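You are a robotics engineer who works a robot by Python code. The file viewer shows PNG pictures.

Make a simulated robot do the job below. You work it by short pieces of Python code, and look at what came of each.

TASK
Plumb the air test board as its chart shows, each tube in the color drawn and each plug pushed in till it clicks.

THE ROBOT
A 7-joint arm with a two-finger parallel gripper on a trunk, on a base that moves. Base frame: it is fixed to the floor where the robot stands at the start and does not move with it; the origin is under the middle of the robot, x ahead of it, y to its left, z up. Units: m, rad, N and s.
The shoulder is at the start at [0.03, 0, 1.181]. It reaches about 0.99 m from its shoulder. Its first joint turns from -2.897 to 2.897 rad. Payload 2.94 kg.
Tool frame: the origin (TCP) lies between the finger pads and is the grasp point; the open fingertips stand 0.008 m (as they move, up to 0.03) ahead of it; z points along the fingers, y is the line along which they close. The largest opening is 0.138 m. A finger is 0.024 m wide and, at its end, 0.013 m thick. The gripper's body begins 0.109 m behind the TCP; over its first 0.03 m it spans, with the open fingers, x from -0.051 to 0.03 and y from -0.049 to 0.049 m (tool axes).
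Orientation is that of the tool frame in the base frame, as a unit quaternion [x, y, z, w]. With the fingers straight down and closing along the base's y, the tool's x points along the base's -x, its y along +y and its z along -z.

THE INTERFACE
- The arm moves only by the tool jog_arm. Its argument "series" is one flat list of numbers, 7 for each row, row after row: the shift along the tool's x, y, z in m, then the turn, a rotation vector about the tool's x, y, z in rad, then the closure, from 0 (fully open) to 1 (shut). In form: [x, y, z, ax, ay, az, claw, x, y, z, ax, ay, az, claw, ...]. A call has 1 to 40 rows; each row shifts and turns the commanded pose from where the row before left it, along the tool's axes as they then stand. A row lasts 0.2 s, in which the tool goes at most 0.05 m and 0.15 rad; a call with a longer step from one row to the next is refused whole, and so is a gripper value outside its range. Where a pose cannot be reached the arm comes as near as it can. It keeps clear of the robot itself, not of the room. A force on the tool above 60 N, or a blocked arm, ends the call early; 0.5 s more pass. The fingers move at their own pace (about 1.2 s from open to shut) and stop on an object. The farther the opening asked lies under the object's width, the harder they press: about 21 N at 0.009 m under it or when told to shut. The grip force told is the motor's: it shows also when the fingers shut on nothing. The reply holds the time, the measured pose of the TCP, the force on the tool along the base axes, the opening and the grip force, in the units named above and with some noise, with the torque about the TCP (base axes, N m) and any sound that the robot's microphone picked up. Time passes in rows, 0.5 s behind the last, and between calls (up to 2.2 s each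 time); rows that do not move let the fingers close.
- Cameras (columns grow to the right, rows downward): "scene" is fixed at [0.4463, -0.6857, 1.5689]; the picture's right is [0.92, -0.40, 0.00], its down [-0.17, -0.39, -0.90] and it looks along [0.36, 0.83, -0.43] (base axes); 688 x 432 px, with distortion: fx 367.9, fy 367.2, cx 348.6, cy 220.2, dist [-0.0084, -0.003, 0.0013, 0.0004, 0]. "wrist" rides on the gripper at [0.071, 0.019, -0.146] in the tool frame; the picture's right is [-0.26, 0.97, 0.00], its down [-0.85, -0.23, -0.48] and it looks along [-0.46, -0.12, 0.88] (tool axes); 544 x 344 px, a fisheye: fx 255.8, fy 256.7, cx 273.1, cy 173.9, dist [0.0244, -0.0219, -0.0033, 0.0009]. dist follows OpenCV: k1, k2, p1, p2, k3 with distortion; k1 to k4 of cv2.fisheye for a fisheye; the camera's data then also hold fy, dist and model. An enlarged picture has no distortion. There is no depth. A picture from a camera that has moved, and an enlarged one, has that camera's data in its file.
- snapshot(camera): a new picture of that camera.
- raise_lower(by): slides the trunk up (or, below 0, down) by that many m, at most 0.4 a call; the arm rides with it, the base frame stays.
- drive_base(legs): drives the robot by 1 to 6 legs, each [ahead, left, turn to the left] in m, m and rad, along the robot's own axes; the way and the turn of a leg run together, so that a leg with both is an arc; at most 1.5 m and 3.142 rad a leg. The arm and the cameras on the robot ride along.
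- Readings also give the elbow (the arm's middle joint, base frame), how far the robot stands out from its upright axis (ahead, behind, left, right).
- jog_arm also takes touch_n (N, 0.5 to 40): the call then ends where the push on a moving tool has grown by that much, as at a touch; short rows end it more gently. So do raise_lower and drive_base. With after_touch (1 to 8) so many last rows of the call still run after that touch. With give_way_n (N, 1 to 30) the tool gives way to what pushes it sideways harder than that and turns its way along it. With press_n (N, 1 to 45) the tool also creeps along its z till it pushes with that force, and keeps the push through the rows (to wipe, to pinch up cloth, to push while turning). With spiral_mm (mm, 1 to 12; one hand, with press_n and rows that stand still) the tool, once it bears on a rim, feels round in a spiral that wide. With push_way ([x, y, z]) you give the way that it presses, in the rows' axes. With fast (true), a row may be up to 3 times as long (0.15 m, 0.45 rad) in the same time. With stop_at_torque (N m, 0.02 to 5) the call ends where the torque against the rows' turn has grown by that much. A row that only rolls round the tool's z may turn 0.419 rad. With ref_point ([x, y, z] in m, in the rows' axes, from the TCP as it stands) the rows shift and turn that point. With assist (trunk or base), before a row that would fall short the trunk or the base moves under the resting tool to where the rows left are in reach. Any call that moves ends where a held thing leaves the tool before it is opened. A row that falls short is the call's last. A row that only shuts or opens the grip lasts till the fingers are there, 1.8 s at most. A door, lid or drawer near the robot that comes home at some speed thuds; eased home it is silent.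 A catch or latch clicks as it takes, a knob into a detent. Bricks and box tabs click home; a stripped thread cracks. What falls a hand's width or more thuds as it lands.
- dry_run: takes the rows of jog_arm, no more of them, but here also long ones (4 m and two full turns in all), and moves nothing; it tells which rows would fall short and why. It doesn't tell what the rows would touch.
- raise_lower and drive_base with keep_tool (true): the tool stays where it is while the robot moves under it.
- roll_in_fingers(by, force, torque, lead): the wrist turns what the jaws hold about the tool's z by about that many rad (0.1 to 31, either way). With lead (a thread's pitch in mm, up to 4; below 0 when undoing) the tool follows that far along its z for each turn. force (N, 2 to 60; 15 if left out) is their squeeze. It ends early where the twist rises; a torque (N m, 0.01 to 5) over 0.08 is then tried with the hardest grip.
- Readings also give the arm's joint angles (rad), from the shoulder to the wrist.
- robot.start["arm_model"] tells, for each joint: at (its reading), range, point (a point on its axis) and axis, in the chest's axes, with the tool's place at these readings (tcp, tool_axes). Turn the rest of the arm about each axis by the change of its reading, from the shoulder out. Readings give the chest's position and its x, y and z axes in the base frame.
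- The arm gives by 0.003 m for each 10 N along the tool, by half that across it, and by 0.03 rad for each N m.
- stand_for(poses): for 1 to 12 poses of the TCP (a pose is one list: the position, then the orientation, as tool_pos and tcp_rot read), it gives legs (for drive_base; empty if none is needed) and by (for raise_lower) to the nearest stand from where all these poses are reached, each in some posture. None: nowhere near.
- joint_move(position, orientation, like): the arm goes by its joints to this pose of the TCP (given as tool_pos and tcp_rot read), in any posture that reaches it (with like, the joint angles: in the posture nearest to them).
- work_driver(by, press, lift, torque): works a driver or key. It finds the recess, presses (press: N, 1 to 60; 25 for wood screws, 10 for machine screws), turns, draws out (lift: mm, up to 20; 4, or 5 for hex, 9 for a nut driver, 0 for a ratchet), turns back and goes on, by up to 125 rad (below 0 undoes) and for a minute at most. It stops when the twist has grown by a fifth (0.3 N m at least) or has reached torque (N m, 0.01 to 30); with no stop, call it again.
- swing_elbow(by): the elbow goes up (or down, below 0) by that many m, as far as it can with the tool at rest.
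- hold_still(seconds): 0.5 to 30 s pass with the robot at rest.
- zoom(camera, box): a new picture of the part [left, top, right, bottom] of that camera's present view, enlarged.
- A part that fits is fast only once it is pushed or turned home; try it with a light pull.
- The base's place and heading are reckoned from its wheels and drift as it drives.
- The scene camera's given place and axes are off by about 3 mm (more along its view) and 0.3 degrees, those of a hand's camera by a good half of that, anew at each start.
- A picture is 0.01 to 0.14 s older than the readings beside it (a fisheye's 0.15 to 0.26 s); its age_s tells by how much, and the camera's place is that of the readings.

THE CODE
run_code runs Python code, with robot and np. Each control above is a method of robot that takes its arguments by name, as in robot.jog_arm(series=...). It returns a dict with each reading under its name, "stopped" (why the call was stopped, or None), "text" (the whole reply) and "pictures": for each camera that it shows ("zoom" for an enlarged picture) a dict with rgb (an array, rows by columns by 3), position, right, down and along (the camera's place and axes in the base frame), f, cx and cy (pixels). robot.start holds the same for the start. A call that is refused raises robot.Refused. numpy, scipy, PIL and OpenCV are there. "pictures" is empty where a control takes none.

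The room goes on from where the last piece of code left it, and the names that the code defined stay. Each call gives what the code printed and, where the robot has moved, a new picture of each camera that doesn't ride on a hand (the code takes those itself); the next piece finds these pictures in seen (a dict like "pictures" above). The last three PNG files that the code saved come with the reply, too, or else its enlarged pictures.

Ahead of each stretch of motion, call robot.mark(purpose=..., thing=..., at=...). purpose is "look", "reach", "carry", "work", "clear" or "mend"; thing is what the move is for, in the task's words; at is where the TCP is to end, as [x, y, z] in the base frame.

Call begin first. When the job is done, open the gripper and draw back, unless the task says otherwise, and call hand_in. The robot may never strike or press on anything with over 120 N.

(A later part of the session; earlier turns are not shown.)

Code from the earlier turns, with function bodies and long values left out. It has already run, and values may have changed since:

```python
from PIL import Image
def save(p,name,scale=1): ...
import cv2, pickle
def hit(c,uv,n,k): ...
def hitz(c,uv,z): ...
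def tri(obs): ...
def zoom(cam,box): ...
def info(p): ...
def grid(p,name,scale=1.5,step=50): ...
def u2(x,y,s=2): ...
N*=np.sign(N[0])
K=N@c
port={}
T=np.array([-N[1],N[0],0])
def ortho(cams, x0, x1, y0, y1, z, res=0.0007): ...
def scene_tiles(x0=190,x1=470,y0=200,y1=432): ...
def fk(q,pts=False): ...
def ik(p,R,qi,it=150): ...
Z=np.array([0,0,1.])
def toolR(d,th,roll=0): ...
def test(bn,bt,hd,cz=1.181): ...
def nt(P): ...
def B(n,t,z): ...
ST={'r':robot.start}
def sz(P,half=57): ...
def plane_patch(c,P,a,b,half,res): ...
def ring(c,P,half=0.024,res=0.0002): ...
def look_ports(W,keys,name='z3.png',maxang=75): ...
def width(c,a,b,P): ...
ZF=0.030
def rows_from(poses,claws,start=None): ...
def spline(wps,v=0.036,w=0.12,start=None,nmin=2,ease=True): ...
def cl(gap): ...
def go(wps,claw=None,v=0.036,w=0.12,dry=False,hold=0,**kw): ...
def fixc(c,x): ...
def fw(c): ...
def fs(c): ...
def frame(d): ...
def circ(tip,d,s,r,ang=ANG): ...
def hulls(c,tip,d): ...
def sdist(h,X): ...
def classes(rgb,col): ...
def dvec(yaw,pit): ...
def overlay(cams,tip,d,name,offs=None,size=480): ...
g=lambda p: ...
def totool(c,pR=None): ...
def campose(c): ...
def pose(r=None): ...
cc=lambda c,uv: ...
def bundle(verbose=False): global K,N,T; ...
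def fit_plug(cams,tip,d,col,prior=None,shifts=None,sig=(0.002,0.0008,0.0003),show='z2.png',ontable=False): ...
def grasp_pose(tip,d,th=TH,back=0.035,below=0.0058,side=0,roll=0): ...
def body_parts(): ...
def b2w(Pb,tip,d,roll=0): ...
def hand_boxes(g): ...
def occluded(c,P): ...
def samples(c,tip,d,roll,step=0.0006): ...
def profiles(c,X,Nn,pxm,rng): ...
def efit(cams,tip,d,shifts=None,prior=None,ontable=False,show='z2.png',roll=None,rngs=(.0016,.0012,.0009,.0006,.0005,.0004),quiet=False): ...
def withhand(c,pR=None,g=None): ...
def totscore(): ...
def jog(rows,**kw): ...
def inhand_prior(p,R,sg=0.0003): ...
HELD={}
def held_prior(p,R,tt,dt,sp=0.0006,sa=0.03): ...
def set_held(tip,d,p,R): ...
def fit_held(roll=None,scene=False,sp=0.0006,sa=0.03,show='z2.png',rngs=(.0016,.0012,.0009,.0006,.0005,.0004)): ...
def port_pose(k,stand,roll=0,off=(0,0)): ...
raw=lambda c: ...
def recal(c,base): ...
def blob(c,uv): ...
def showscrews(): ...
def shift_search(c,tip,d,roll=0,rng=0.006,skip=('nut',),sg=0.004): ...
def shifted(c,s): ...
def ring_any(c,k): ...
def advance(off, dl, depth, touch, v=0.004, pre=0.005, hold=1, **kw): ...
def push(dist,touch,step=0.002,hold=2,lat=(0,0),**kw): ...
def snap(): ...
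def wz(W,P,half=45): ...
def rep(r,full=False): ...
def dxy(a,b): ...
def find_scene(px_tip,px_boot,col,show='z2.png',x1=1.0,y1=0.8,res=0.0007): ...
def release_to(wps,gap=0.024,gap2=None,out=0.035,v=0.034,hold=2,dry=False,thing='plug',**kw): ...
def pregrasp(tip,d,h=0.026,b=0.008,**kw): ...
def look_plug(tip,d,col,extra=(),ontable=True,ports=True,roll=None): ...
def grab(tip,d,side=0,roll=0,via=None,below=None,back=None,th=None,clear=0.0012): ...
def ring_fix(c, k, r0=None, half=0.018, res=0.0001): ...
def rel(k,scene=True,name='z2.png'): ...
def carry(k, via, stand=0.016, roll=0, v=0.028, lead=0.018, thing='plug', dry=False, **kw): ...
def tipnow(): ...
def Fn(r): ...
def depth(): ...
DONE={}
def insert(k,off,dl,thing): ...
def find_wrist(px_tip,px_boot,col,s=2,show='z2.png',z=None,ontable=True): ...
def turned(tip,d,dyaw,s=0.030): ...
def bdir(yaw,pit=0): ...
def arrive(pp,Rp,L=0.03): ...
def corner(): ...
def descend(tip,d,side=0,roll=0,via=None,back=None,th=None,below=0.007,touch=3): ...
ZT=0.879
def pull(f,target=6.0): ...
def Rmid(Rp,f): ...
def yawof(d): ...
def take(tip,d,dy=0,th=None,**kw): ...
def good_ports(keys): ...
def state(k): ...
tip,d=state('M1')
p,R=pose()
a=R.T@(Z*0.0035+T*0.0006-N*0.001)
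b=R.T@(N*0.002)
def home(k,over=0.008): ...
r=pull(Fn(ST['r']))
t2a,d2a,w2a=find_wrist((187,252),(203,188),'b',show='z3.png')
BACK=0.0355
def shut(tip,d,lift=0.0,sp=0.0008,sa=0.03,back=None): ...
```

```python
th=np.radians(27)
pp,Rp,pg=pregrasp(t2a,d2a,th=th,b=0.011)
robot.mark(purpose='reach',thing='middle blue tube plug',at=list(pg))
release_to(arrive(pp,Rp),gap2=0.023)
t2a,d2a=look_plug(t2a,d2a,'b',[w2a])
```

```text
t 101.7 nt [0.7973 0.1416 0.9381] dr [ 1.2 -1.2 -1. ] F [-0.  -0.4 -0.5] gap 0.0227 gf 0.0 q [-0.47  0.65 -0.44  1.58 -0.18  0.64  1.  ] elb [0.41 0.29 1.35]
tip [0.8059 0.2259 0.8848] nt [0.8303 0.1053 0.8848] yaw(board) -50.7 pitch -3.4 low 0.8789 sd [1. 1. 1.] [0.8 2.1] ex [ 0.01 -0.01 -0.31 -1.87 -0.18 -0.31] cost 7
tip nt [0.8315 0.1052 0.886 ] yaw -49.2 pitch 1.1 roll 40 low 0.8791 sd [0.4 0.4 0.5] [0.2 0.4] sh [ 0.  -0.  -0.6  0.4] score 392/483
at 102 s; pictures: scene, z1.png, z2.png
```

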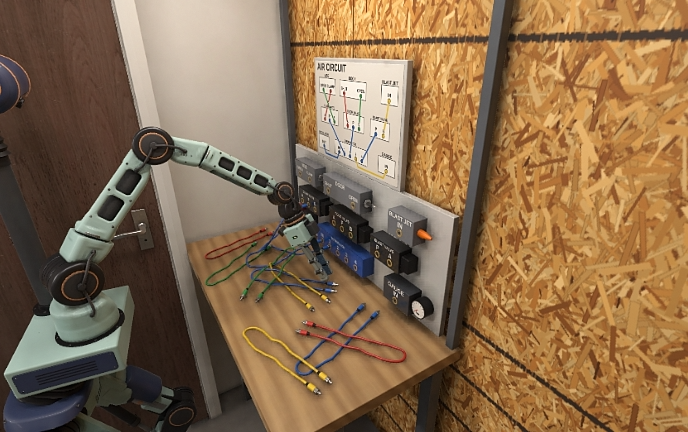

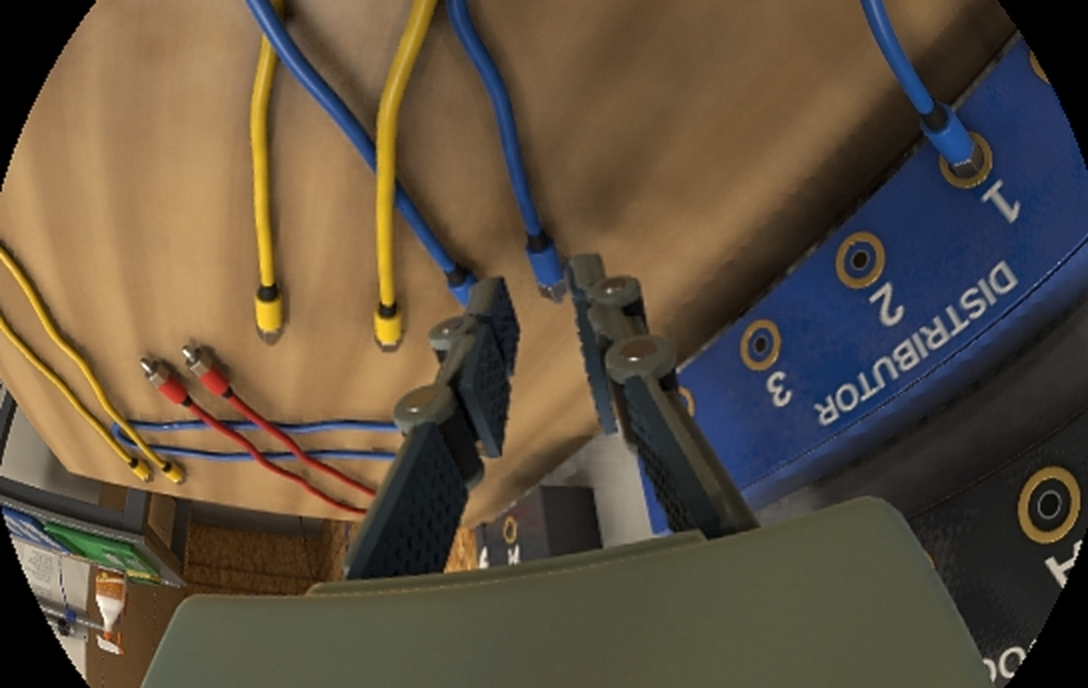

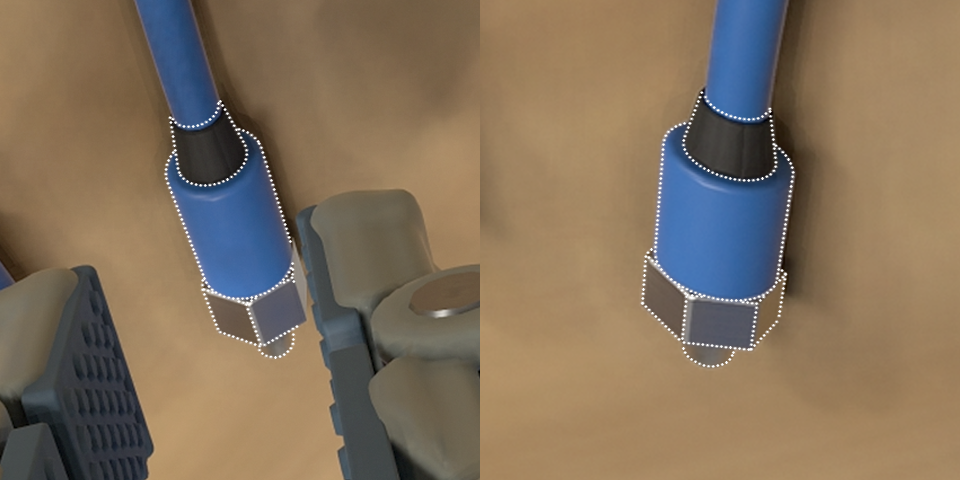

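```python
good_ports(['M2','M3','DA'])
if take(t2a,d2a,0,th,side=0.001):
    t_=tipnow(); carry('M2',[(t_+Z*0.025+N*0.006+T*0.02,0.25)],v=0.025,thing='blue tube plug to DISTRIBUTOR 2')
    o=rel('M2')
```

```text
M2 [0.8903 0.2112 0.933 ] r 0.0104 sc 0.95 n 90
M3 [0.8903 0.1567 0.9329] r 0.0105 sc 0.95 n 90
DA [0.8903 0.2326 1.0369] r 0.0104 sc 0.93 n 90
t 104.2 nt [0.8046 0.1372 0.9127] dr [ 0.4 -1.   0.8] F [-0.4  0.1  0.1] gap 0.0227 gf 0.1 q [-0.45  0.71 -0.42  1.56 -0.17  0.6   1.  ] elb [0.43 0.29 1.34]
   > stopped in row 9: the force on the tool changed by as much as was asked; the commanded pose now lies on the ro
corner z 0.8805 err [-1.1  0.6  4. ]
axial err 3.0
t 104.9 nt [0.8072 0.135  0.911 ] dr [ 1.  -0.3 -1.5] F [-0.2  0.  -0.6] gap 0.0125 gf 20.6 q [-0.46  0.72 -0.43  1.56 -0.18  0.59  1.01] elb [0.43 0.29 1.34]
held tip [-22.   -0.8  40.2] ang 27.3 side 0.2
tip nt [0.8318 0.1059 0.8856] yaw -49.4 pitch 0.5 roll 36 low 0.8790 sd [0.5 0.6 0.6] [0.9 0.8] sh [-0. -0.] score 82/94
held tip [-21.5  -0.2  40.5] ang 27.9 side -0.0
back 34.5 below 6.4
t 107.8 nt [0.8368 0.2119 0.9612] dr [0.8 0.4 0. ] F [ 0.  -0.1 -0.4] gap 0.0125 gf 20.5 q [-0.02  0.57  0.14  1.58 -0.09  0.5   0.03] elb [0.4  0.2  1.37]
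scene lock [-0.   2.7] 0.9
tip nt [0.8747 0.2125 0.9358] yaw 0.7 pitch 0.8 roll 39 low 0.9291 sd [0.6 0.2 0.5] [0.6 0.5] sh [-0.   0.   0.1 -0.1] score 122/158
held tip [-21.6   0.1  40.1] ang 27.1 side 0.3
map: tip-port [-15.6   1.1   2.9]
wrist: tip-port [-15.6   0.7   1.2] ring r 0.00874 n 51
two views: tip-port [-15.9   0.8   1.7] [0.0005, 0.0005] [0.0008, 0.0008] tip moved [ 0.2 -0.1 -0.7] port moved [0.4 0.1 0.4]
at 108 s; pictures: scene, z2.png, z3.png, z1.png
```

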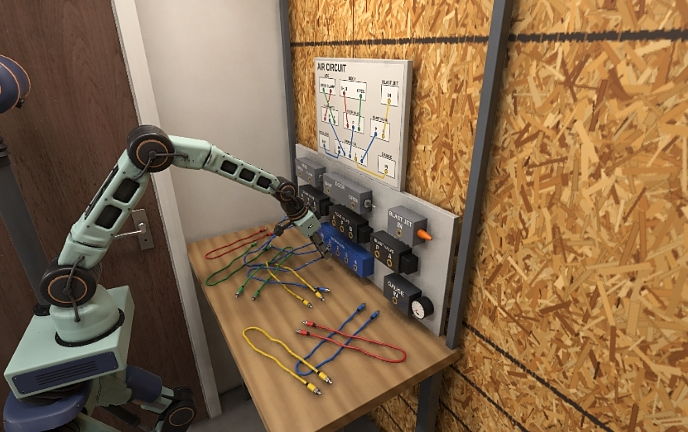

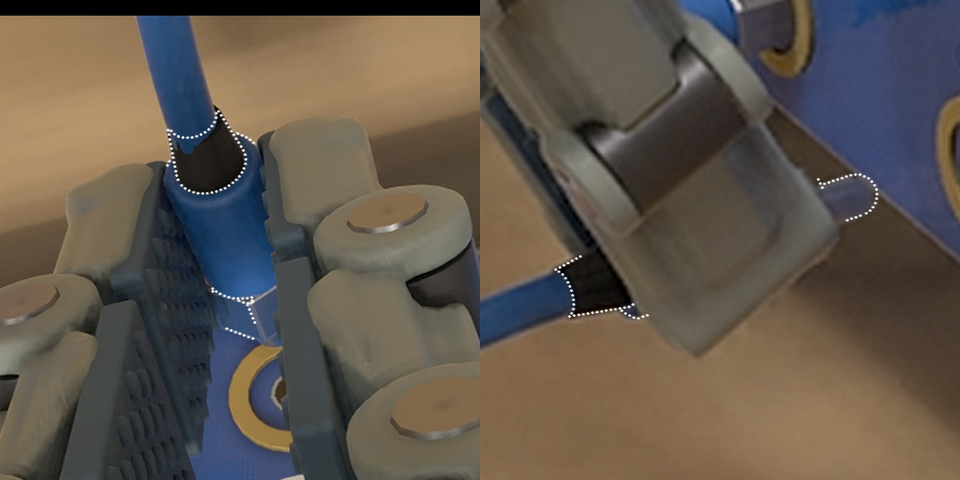

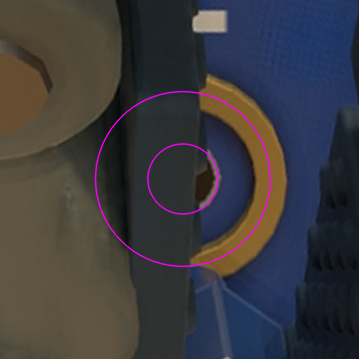

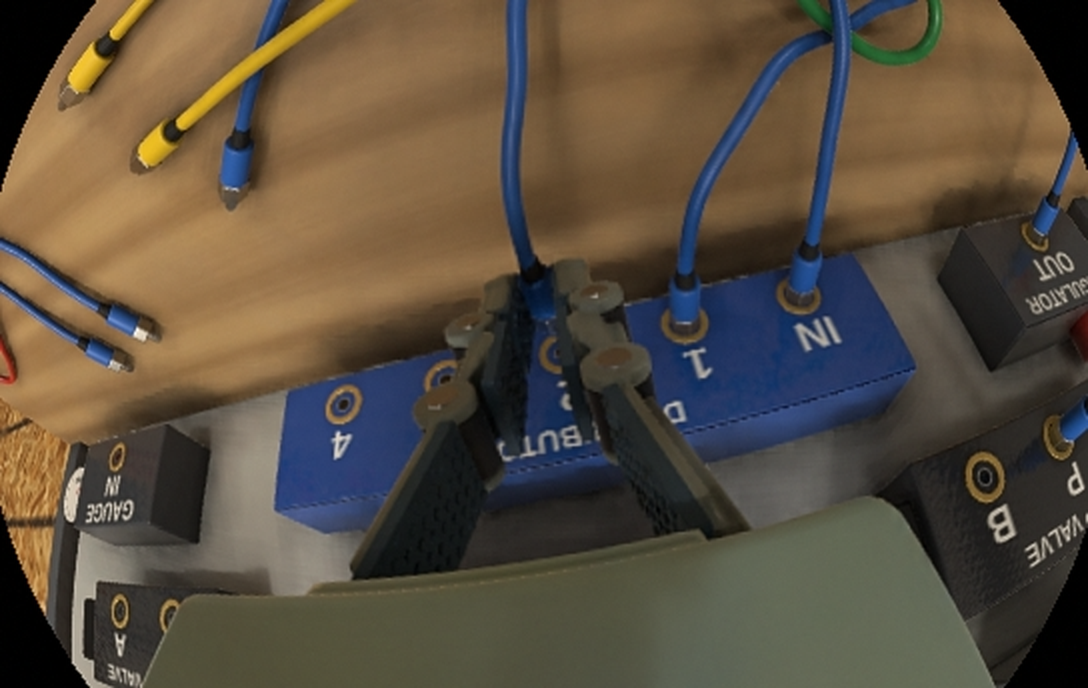

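```python
def overview(name='z2.png',z=0.885):
    tiles=scene_tiles(); ortho([fs(t) for t in tiles],0.35,1.0,-0.3,0.8,z).save(name)
insert('M2',(-0.0158,0.0008,0.0013),o['d'],'blue tube plug into DISTRIBUTOR 2')
overview(); save(ST['W'],'z3.png',2)
```

```text
t 109.8 nt [0.856  0.2117 0.9592] dr [-1.4 -0.6  0.1] F [-4.6  1.4 -0.9] gap 0.0125 gf 20.9 q [-0.03  0.64  0.13  1.48 -0.1   0.56  0.04] elb [0.42 0.2  1.35]
tip-port [ 3.   0.3 -1.3] moment [0.0147 0.0989 0.05  ]
t 111.4 nt [0.8643 0.2127 0.9593] dr [ 0.1 -0.4 -0.8] F [-16.2   1.9   0.5] gap 0.0125 gf 20.9 q [-0.04  0.67  0.12  1.42 -0.1   0.61  0.04] elb [0.43 0.21 1.34]
   > heard: snap
tip-port [10.9  0.9 -1.7] moment [0.0256 0.3096 0.04  ]
t 112.2 nt [0.8629 0.2111 0.9587] dr [-1.4  0.1  0.4] F [ 2.9  1.7 -3.4] gap 0.0125 gf 20.6 q [-0.04  0.65  0.12  1.46 -0.1   0.56  0.05] elb [0.42 0.21 1.35]
tip-port [10.  -0.7 -1.6]
done M2 (0.010033141034189948, 2.899476040935722)
at 113 s; pictures: scene, z1.png, z2.png, z3.png
```

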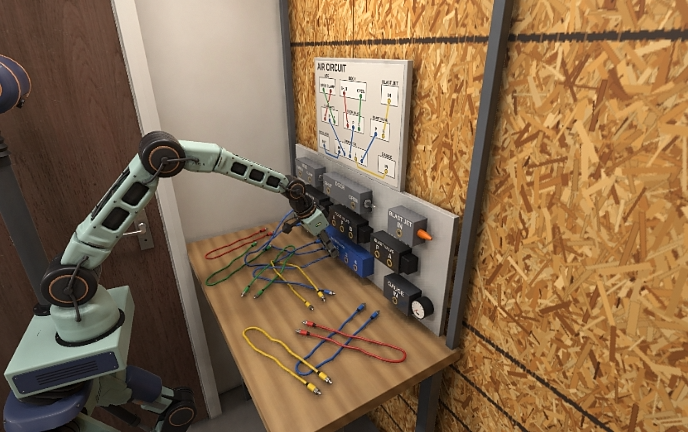

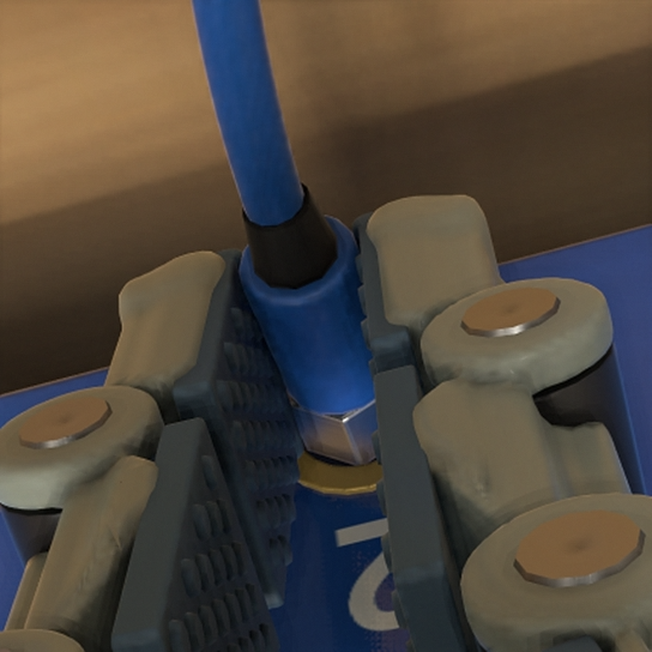

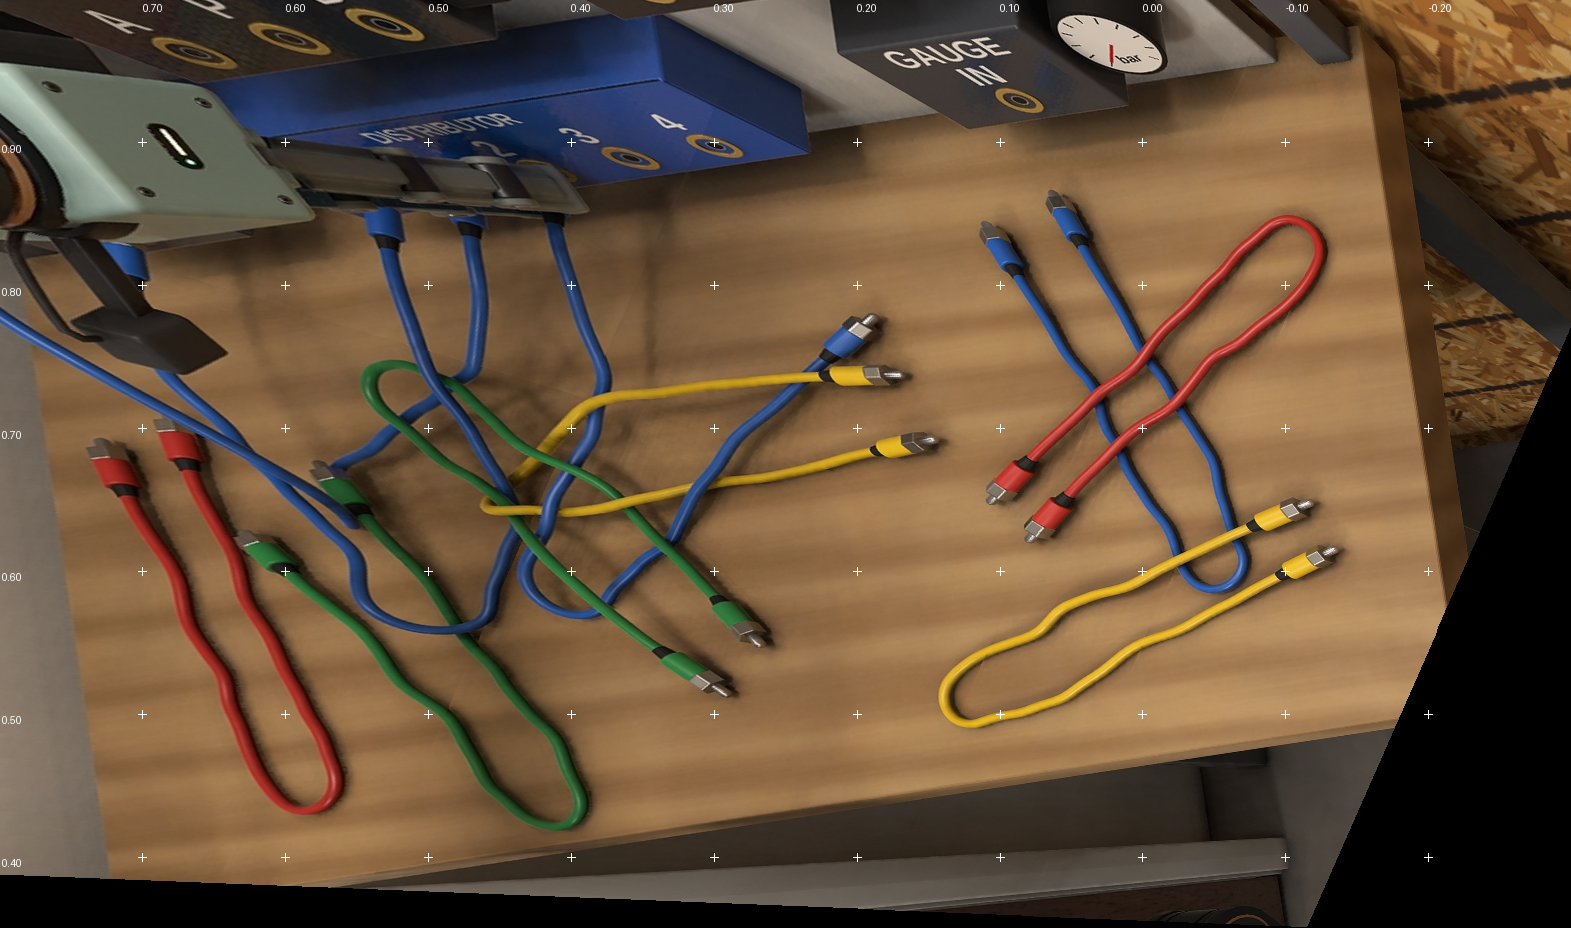

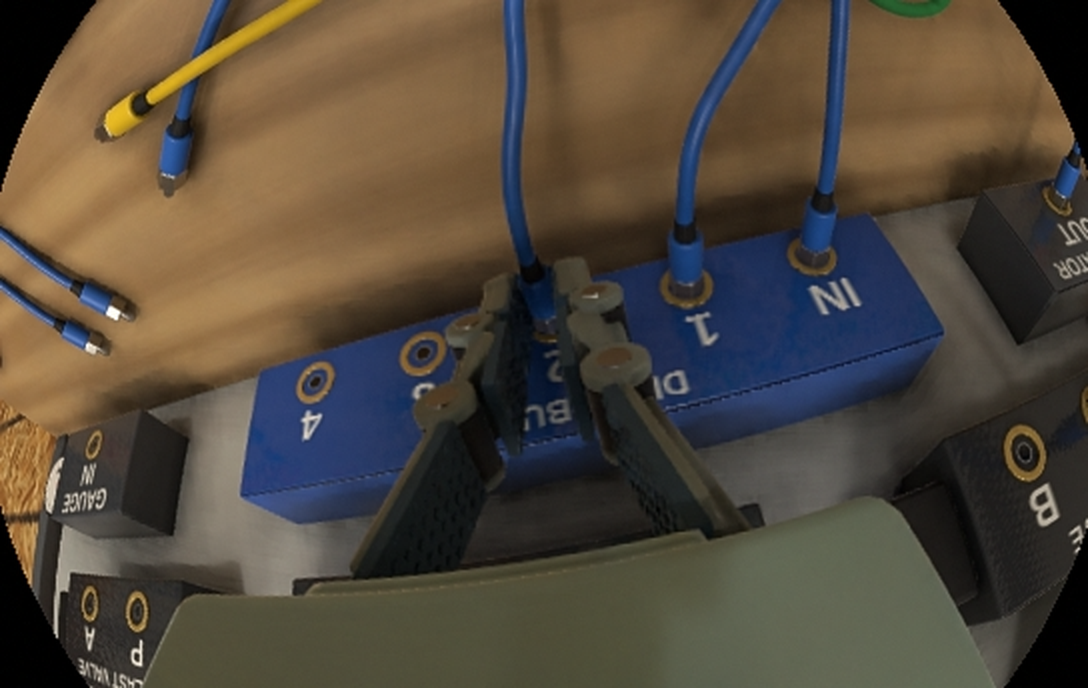

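```python
ty,dy_,wy=find_wrist((97,139),(150,98),'y',show='z1.png')
tb2,db2,wb2=find_wrist((166,196),(182,118),'b',show='z2.png')
def inplug(P,tip,d):
    dh=np.r_[d[:2],0]/np.linalg.norm(d[:2]); l=np.cross(Z,dh); return np.array([(tip-P)@dh,(P-tip)@l,P[2]-ZT])
for s in(0,.0185,.038,.046,.06,.075): print(s,(inplug(tb2-db2*s,ty,dy_)*1000).round(1))
save(sz(ty,30),'z3.png',1.5)
```

```text
tip [0.7377 0.1658 0.8834] nt [0.754  0.0559 0.8834] yaw(board) -91.2 pitch -12.0 low 0.8789 sd [0.4 1.2 1. ] [1.5 2.4] ex [-0.   -0.   -0.08] cost 5
tip nt [0.7541 0.057  0.883 ] yaw -91.2 pitch -13.6 roll 9 low 0.8789 sd [0.2 0.6 0.6] [0.4 0.5] sh [-0. -0.] score 205/306
tip [0.7785 0.1848 0.8841] nt [0.7971 0.0688 0.8841] yaw(board) -52.9 pitch -7.1 low 0.8788 sd [0.6 1.  1. ] [1.1 2.1] ex [-0.   -0.   -0.41] cost 5
tip nt [0.7979 0.0689 0.8845] yaw -51.4 pitch -4.9 roll -4 low 0.8791 sd [0.3 0.5 0.6] [0.3 0.6] sh [0. 0.] score 210/289
0 [12.8 43.6  5.5]
0.0185 [27.  31.8  7.1]
0.038 [41.9 19.4  8.7]
0.046 [48.  14.3  9.4]
0.06 [58.8  5.4 10.6]
0.075 [70.3 -4.1 11.9]
at 113 s; pictures: z1.png, z2.png, z3.png
```

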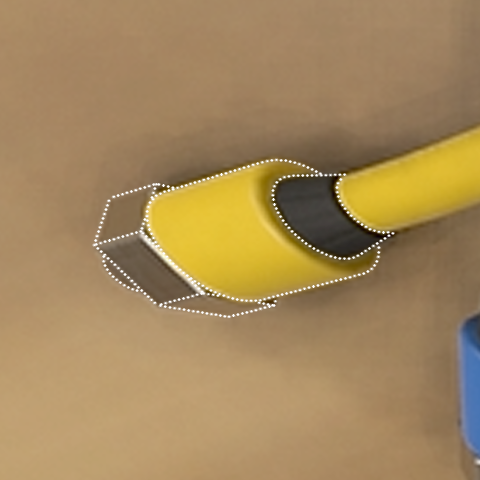

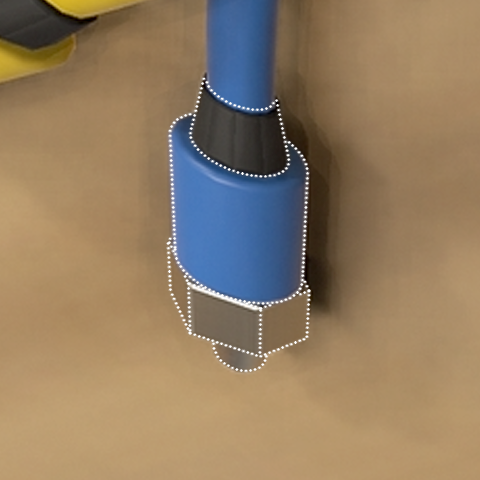

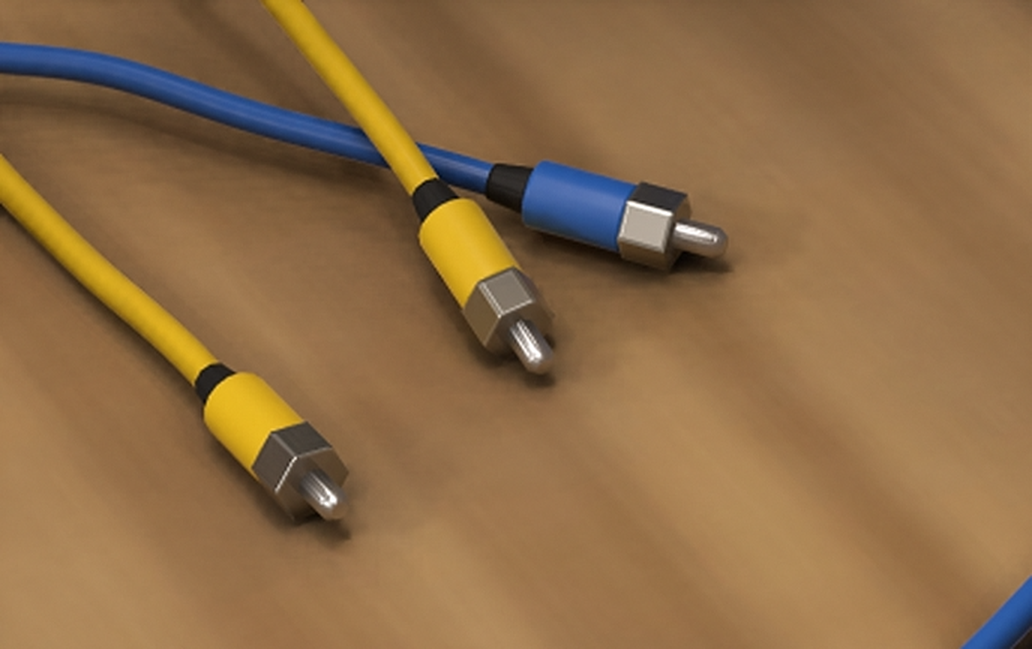

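```python
th=np.radians(29)
pp,Rp,pg=pregrasp(ty,dy_,th=th,b=-0.004,side=-0.0015)
robot.mark(purpose='reach',thing='middle yellow tube plug',at=list(pg))
release_to(arrive(pp,Rp),gap2=0.021)
ty,dy_=look_plug(ty,dy_,'y',[wy])
```

```text
t 118.1 nt [0.7511 0.0858 0.9442] dr [-0.4 -2.2 -0.7] F [-0.3 -0.4 -0.6] gap 0.0217 gf 0.1 q [-0.28  0.72 -0.41  1.36  0.    1.06  1.42] elb [0.44 0.25 1.33]
tip [0.7377 0.1705 0.8824] nt [0.7547 0.0605 0.8824] yaw(board) -91.3 pitch -17.3 low 0.8788 sd [0.2 0.7 0.8] [0.8 1.5] ex [ 0.02 -0.02 -0.17 -2.29 -0.46 -0.01] cost 6
tip nt [0.7548 0.0598 0.8831] yaw -91.1 pitch -13.9 roll 8 low 0.8791 sd [0.1 0.4 0.6] [0.3 0.4] sh [-0.   0.  -0.7  0.4] score 387/527
at 118 s; pictures: scene, z1.png, z2.png
```

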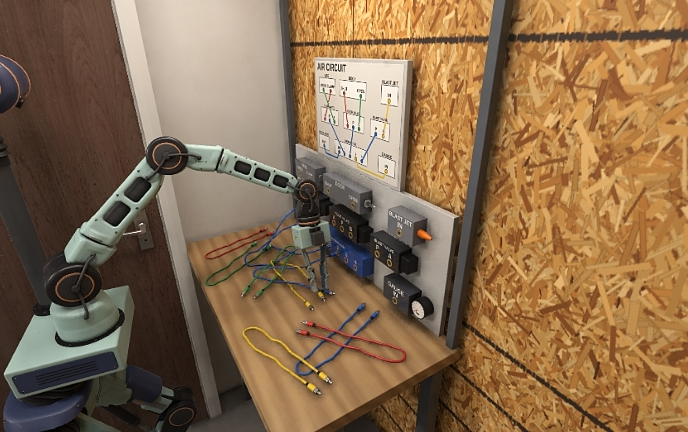

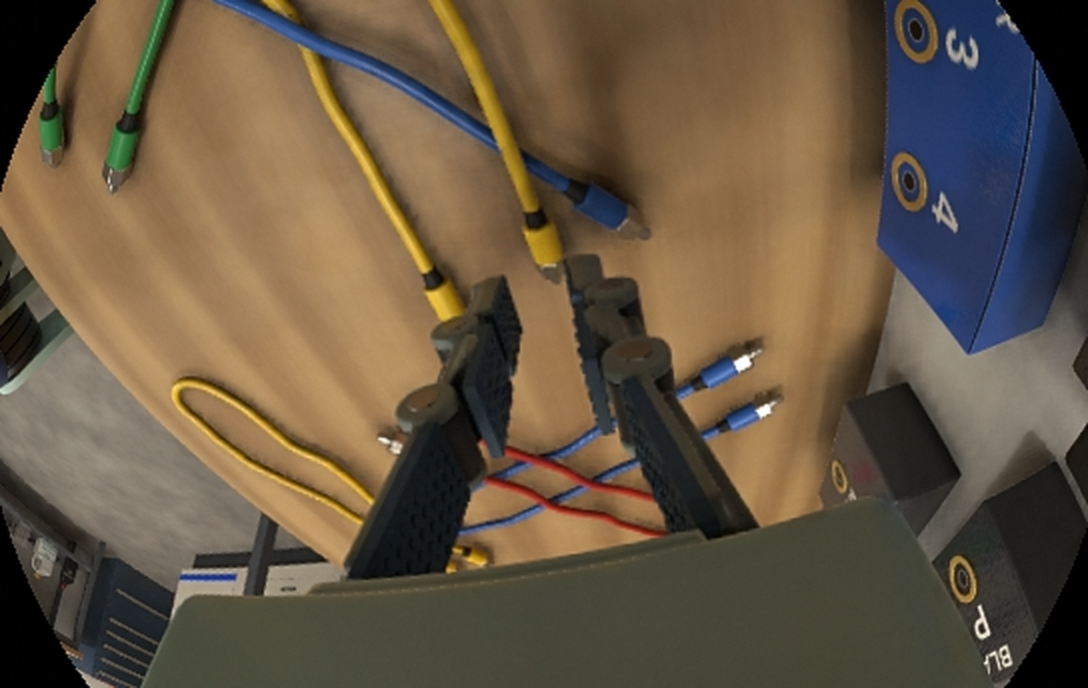

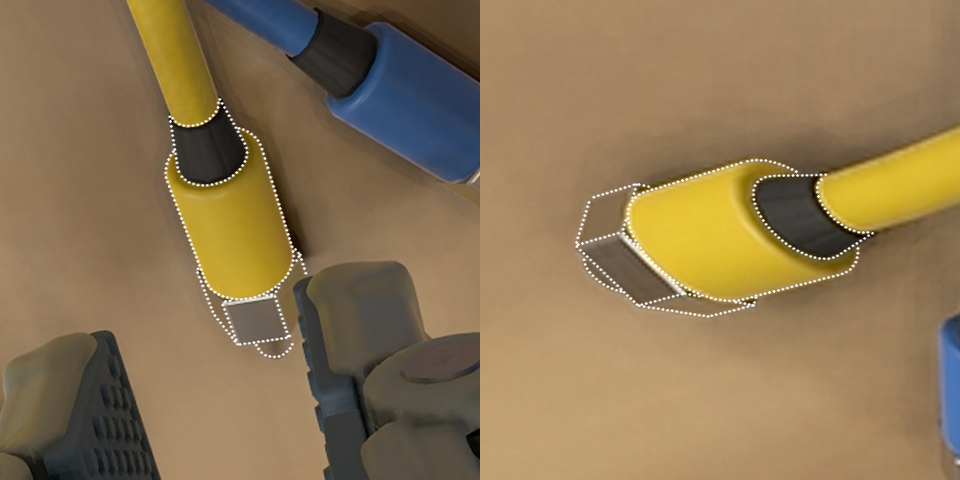

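```python
dh=np.r_[dy_[:2],0]/np.linalg.norm(dy_[:2])
r,e=descend(ty,dy_,th=th,side=-0.0015,via=[dh*0.010+Z*0.014,dh*0.009+Z*0.0005])
if e<0.004:
    p,R=pose(); w=withhand(fw(wz(ST['W'],ty-dy_*.025,45)),(p,R)); ty,dy_=efit([w],ty,dy_,ontable=True,shifts=[.0001],roll=HELD['roll'],rngs=(.003,.002,.0014,.001,.0007,.0005),show='z3.png')
    r=shut(ty,dy_,sp=0.001)
    if 0.011<r['finger_gap']<0.0148:
        t_=tipnow(); carry('M3',[(t_+Z*0.03+T*0.005,0.12),(B(0.815,0.115,0.94),0.65)],v=0.028,thing='yellow tube plug to DISTRIBUTOR 3')
        o=rel('M3')
```

```text
t 120.5 nt [0.754  0.0902 0.9167] dr [ 0.1 -2.2  0.1] F [-0.6 -0.5  0.5] gap 0.0209 gf 0.1 q [-0.29  0.76 -0.4   1.38  0.01  1.    1.43] elb [0.45 0.25 1.32]
corner z 0.8846 err [ 1.8 -0.1 -0.8]
tip nt [0.7558 0.0587 0.8833] yaw -91.1 pitch -12.5 roll 8 low 0.8790 sd [0.1 0.5 0.6] [0.4 0.6] sh [-0.  0.] score 146/179
axial err -0.9
t 121.2 nt [0.754  0.0902 0.9167] dr [ 0.2 -2.2  0.1] F [-0.4 -0.   0.3] gap 0.0123 gf 21.0 q [-0.29  0.76 -0.4   1.38  0.01  1.    1.43] elb [0.45 0.25 1.32]
held tip [-21.6   2.2  40.5] ang 27.8 side -0.3
tip nt [0.7536 0.0585 0.8836] yaw -90.6 pitch -12.2 roll 11 low 0.8793 sd [0.2 0.6 0.7] [0.6 0.9] sh [-0.  0.] score 86/97
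held tip [-21.9   0.   40.3] ang 27.6 side 0.2
back 34.8 below 6.6
t 125.4 nt [0.8374 0.1563 0.9587] dr [ 0.3 -0.7  0.2] F [ 0.4 -0.1 -0.3] gap 0.0123 gf 21.1 q [ 0.1   0.59  0.17  1.56 -0.08  0.52 -0.08] elb [0.4  0.18 1.36]
scene lock [-1.9  2.3] 0.88
tip nt [0.8756 0.1567 0.9336] yaw 0.8 pitch 1.0 roll 16 low 0.9267 sd [0.6 0.1 0.5] [0.3 0.5] sh [ 0.  -0.   0.1 -0.3] score 136/170
held tip [-22.1   0.6  40. ] ang 26.6 side 1.0
map: tip-port [-14.7   0.4   0.6]
wrist: tip-port [-14.7   0.4  -0.3] ring r 0.00877 n 45
two views: tip-port [-15.5   0.5   0.2] [0.0005, 0.0005] [0.0004, 0.0004] tip moved [-0.6 -0.1 -0.1] port moved [ 0.2 -0.2  0.3]
at 128 s; pictures: scene, z2.png, z3.png, z1.png
```

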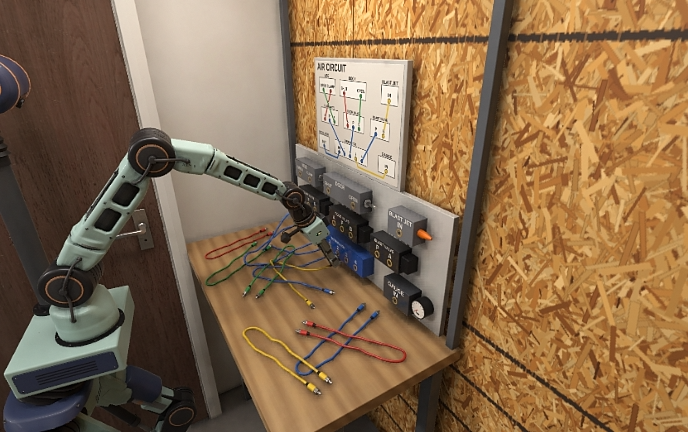

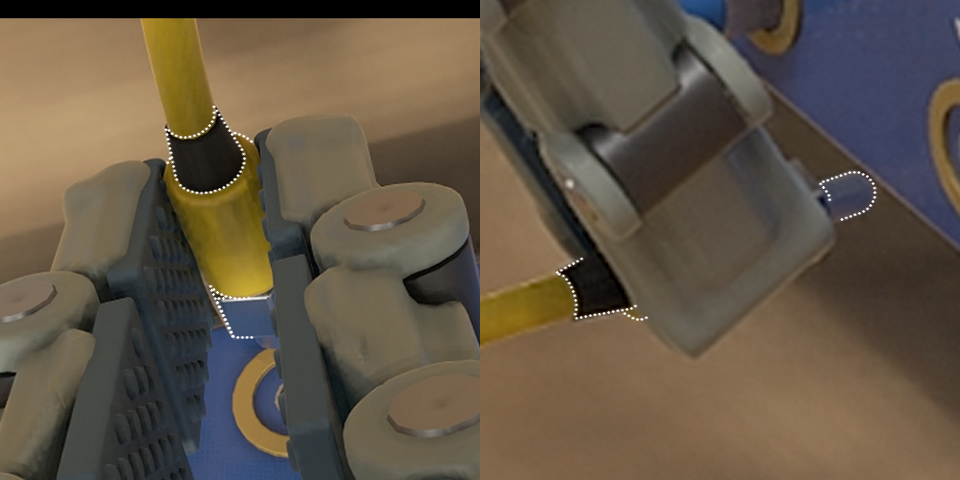

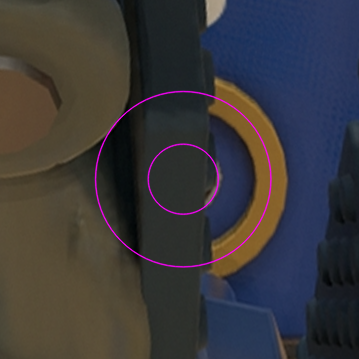

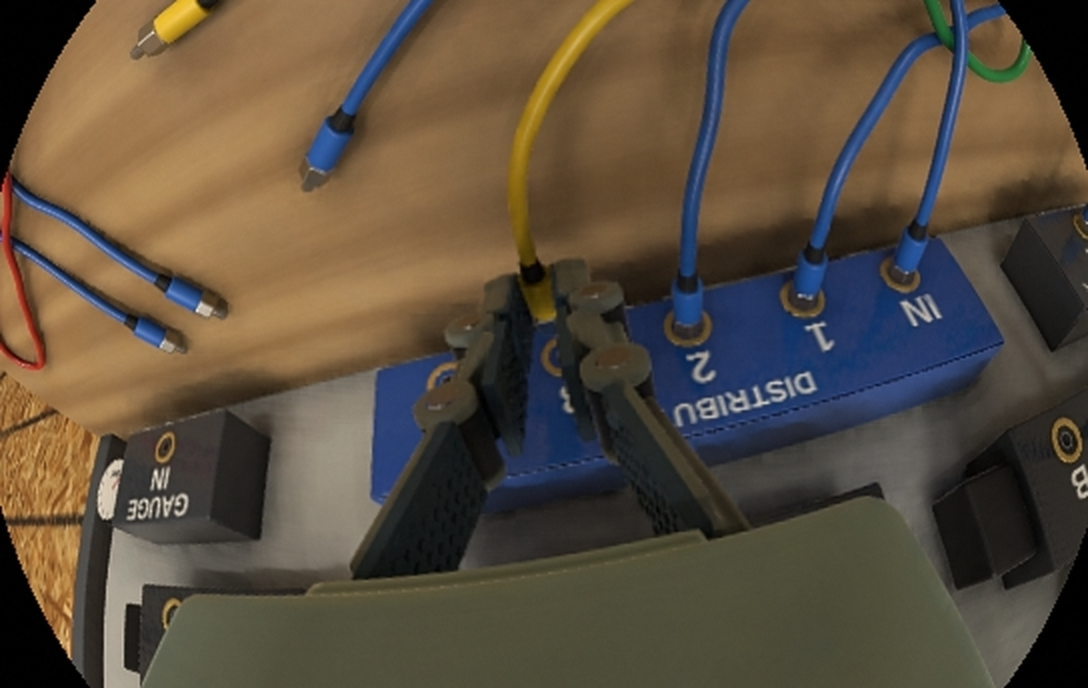

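```python
def insert(k,off,dl,thing):
    robot.mark(purpose='work',thing=thing,at=[float(a) for a in port_pose(k,-0.0103)[0]])
    dl=np.array(dl); dl[1:]*=0.7
    r=advance(off,dl,0.0072,5,hold=0)
    if depth()[0]<0.0023: print('NOT IN'); ok=False
    else: ok=home(k)
    save(wz(ST['W'],port[k]-N*0.015,45),'z3.png',0.9); return ok
tb2,db2,wb2=find_wrist((305,190),(347,112),'b',show=None); good_ports(['GI','CB'])
if insert('M3',(-0.0153,0.0004,0.0),o['d'],'yellow tube plug into DISTRIBUTOR 3'):
    th=np.radians(27)
    pp,Rp,pg=pregrasp(tb2,db2,th=th,b=0.011)
    robot.mark(purpose='reach',thing='middle blue tube, second plug',at=list(pg))
    release_to(arrive(pp,Rp),gap2=0.024)
    tb2,db2=look_plug(tb2,db2,'b',[wb2])
```

```text
tip [0.7829 0.1893 0.8842] nt [0.8022 0.0725 0.8842] yaw(board) -52.5 pitch -6.9 low 0.8789 sd [0.9 0.7 1.1] [0.9 2.6] ex [-0.   -0.   -0.28] cost 4
tip nt [0.8021 0.0727 0.8844] yaw -52.6 pitch -5.7 roll -3 low 0.8791 sd [0.4 0.3 0.6] [0.3 0.7] sh [0. 0.] score 203/265
GI [ 0.8903 -0.0958  0.9334] r 0.0110 sc 0.92 n 90
CB [0.8903 0.3667 1.0371] r 0.0106 sc 0.97 n 90
t 130.4 nt [0.8553 0.1571 0.9598] dr [-1.  -0.7 -0.2] F [ 0.1  0.3 -0.4] gap 0.0123 gf 21.1 q [ 0.08  0.64  0.16  1.46 -0.08  0.58 -0.06] elb [0.41 0.18 1.35]
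   > stopped in row 8: the force on the tool changed by as much as was asked; the commanded pose now lies on the ro
tip-port [2.2 0.9 0.5] moment [-0.0212 -0.007  -0.06  ]
NOT IN
at 131 s; pictures: scene, z3.png
```

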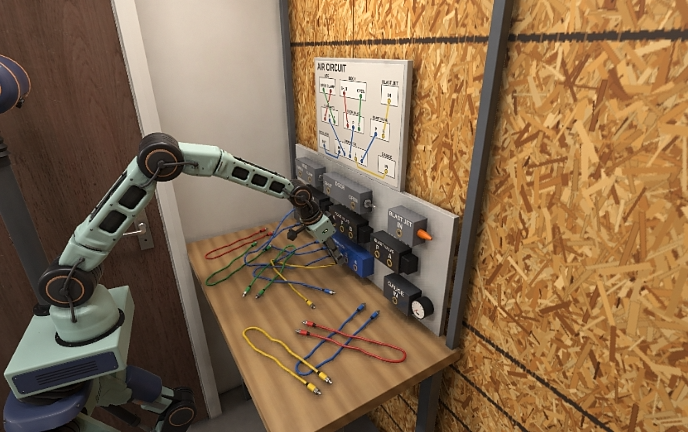

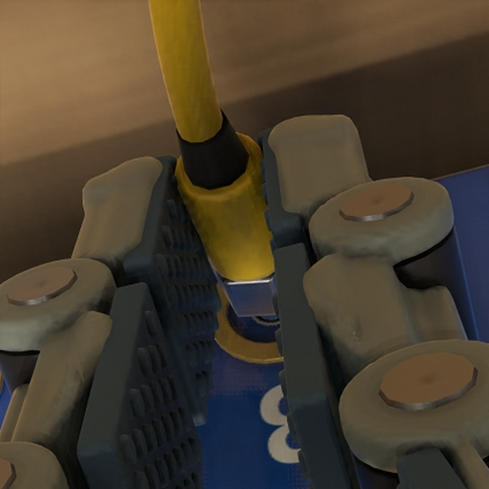

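```python
tip,d=state('M3')
p,R=pose(); w=withhand(fw(wz(ST['W'],tip-d*.015,45)),(p,R))
im,s=plane_patch(w,tip-N*(tip@N-K),-T,-Z,0.016,0.00005); n=len(s)
for rr in(0.0105,0.0071,0.0035): cv2.circle(im,(n//2,n//2),int(rr/0.00005),(255,0,255),1)
Image.fromarray(im).save('z1.png')
```

```text
0 73 [0.8931 0.1565 0.9326] pitch -2.4 yaw -0.8
-5 71 [0.8931 0.1567 0.9333] pitch -1.4 yaw -0.4
-10 58 [0.8931 0.1567 0.9342] pitch -0.2 yaw -0.5
5 74 [0.8931 0.1564 0.9324] pitch -2.8 yaw -0.9
scene [1.0782 0.8626] 0.8330169128369206
tip nt [0.8933 0.1564 0.9321] yaw -0.9 pitch -2.8 roll 12 low 0.9264 sd [0.7 0.1 0.6] [0.5 0.5] sh [-0.  -0.   0.4 -0.3] score 124/164
tip-port [ 3.1  0.1 -0.8] in tool [-21.5  -0.2  41.8] [-0.8686 -0.0018  0.4956]
at 131 s; pictures: z2.png, z3.png, z1.png
```

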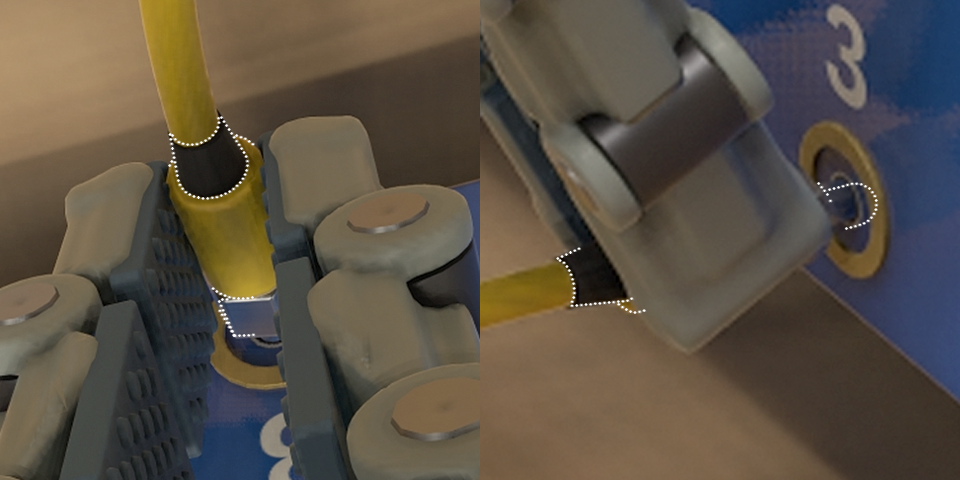

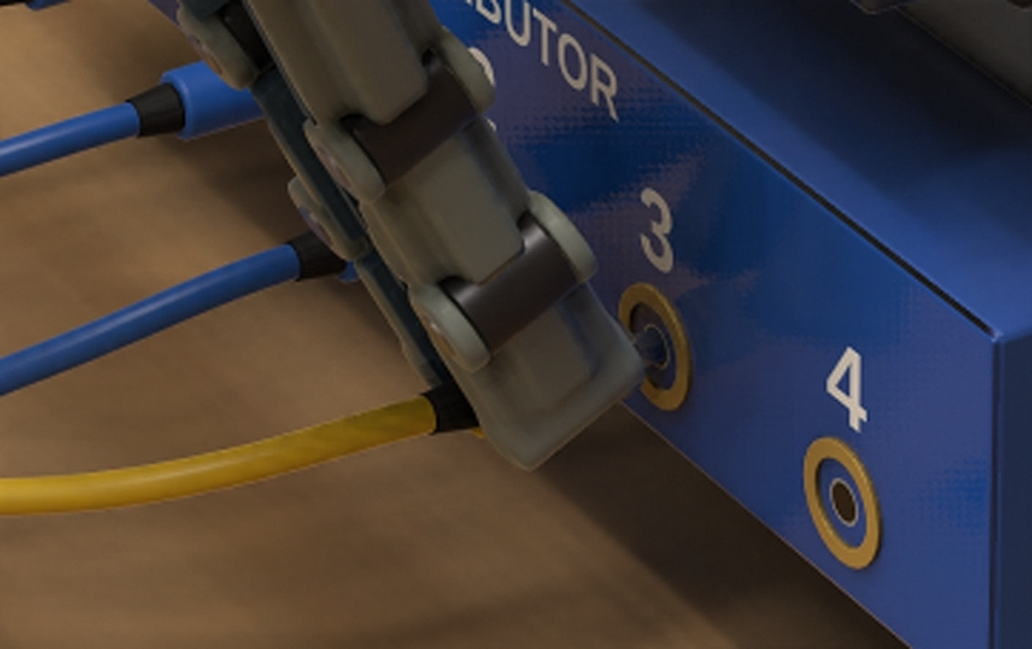

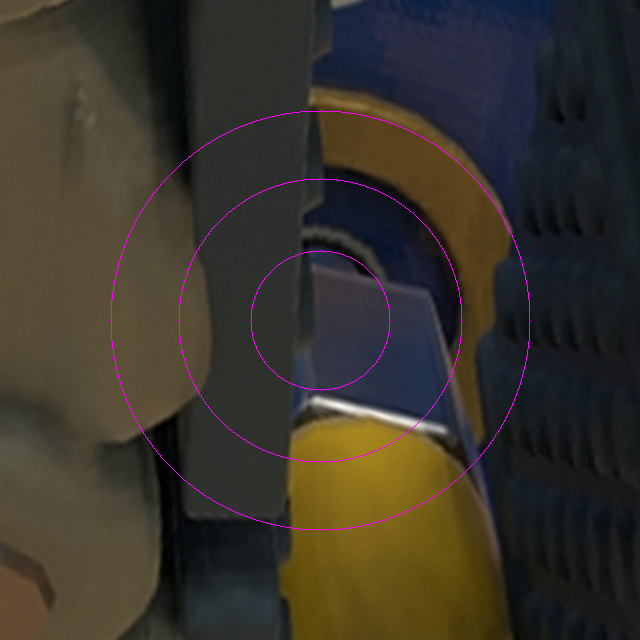

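```python
def home(k,over=0.008,lat=(0,0)):
    dp=depth(); f=Fn(ST['r']); dist=0.0103-dp[0]+over+f[0]/2000; p,R=pose(); n=int(round(dist/0.003)); a=R.T@N*dist/n; l=R.T@(T*lat[0]+Z*lat[1])/2
    r=jog([[*(a+l),0,0,0,1]]*2+[[*a,0,0,0,1]]*(n-2)+[[0,0,0,0,0,0,1]]*2,touch_n=28); print('tip-port',(depth()*1000).round(1))
    if 'snap' not in r['text'] and 'click' not in r['text']: print('NO SNAP'); return False
    r=pull(Fn(r),7.0); f=Fn(r)
    DONE[k]=(float(depth()[0]),float(f[0])); print('done',k,DONE[k]); return True
ok=home('M3',lat=(-0.0003,-0.0012)); save(wz(ST['W'],port['M3']-N*0.015,45),'z3.png',0.9)
if ok:
    th=np.radians(27)
    pp,Rp,pg=pregrasp(tb2,db2,th=th,b=0.011)
    robot.mark(purpose='reach',thing='middle blue tube, second plug',at=list(pg))
    release_to(arrive(pp,Rp),gap2=0.024)
    tb2,db2=look_plug(tb2,db2,'b',[wb2])
```

```text
t 132.3 nt [0.864  0.1568 0.9581] dr [ 0.1  0.6 -0.1] F [-18.2   1.4   1.2] gap 0.0123 gf 20.7 q [ 0.08  0.69  0.16  1.39 -0.08  0.63 -0.06] elb [0.42 0.18 1.34]
   > heard: snap
tip-port [10.3  0.7 -1.9]
t 134.0 nt [0.8632 0.1563 0.9581] dr [ 0.2 -0.3  1.6] F [ 4.4  0.8 -0.7] gap 0.0123 gf 20.7 q [ 0.08  0.66  0.16  1.44 -0.08  0.57 -0.06] elb [0.42 0.18 1.34]
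tip-port [10.2  0.1 -0.9]
done M3 (0.010212079738843761, 4.405257865348687)
t 138.3 nt [0.7688 0.1101 0.9414] dr [ 0.3 -0.7 -0.6] F [ 0.3  0.  -0.1] gap 0.0243 gf 0.1 q [-0.28  0.6  -0.28  1.58 -0.18  0.74  0.95] elb [0.41 0.25 1.36]
tip [0.7806 0.1897 0.8836] nt [0.8    0.0733 0.8836] yaw(board) -52.8 pitch -10.2 low 0.8788 sd [0.7 0.8 0.9] [0.7 1.8] ex [-0.02 -0.01 -0.36  0.92  1.   -0.33] cost 7
tip nt [0.8008 0.0721 0.8843] yaw -52.7 pitch -6.1 roll -3 low 0.8790 sd [0.4 0.5 0.6] [0.3 0.5] sh [-0.   0.   0.4  0.1] score 357/465
at 138 s; pictures: scene, z3.png, z1.png, z2.png
```

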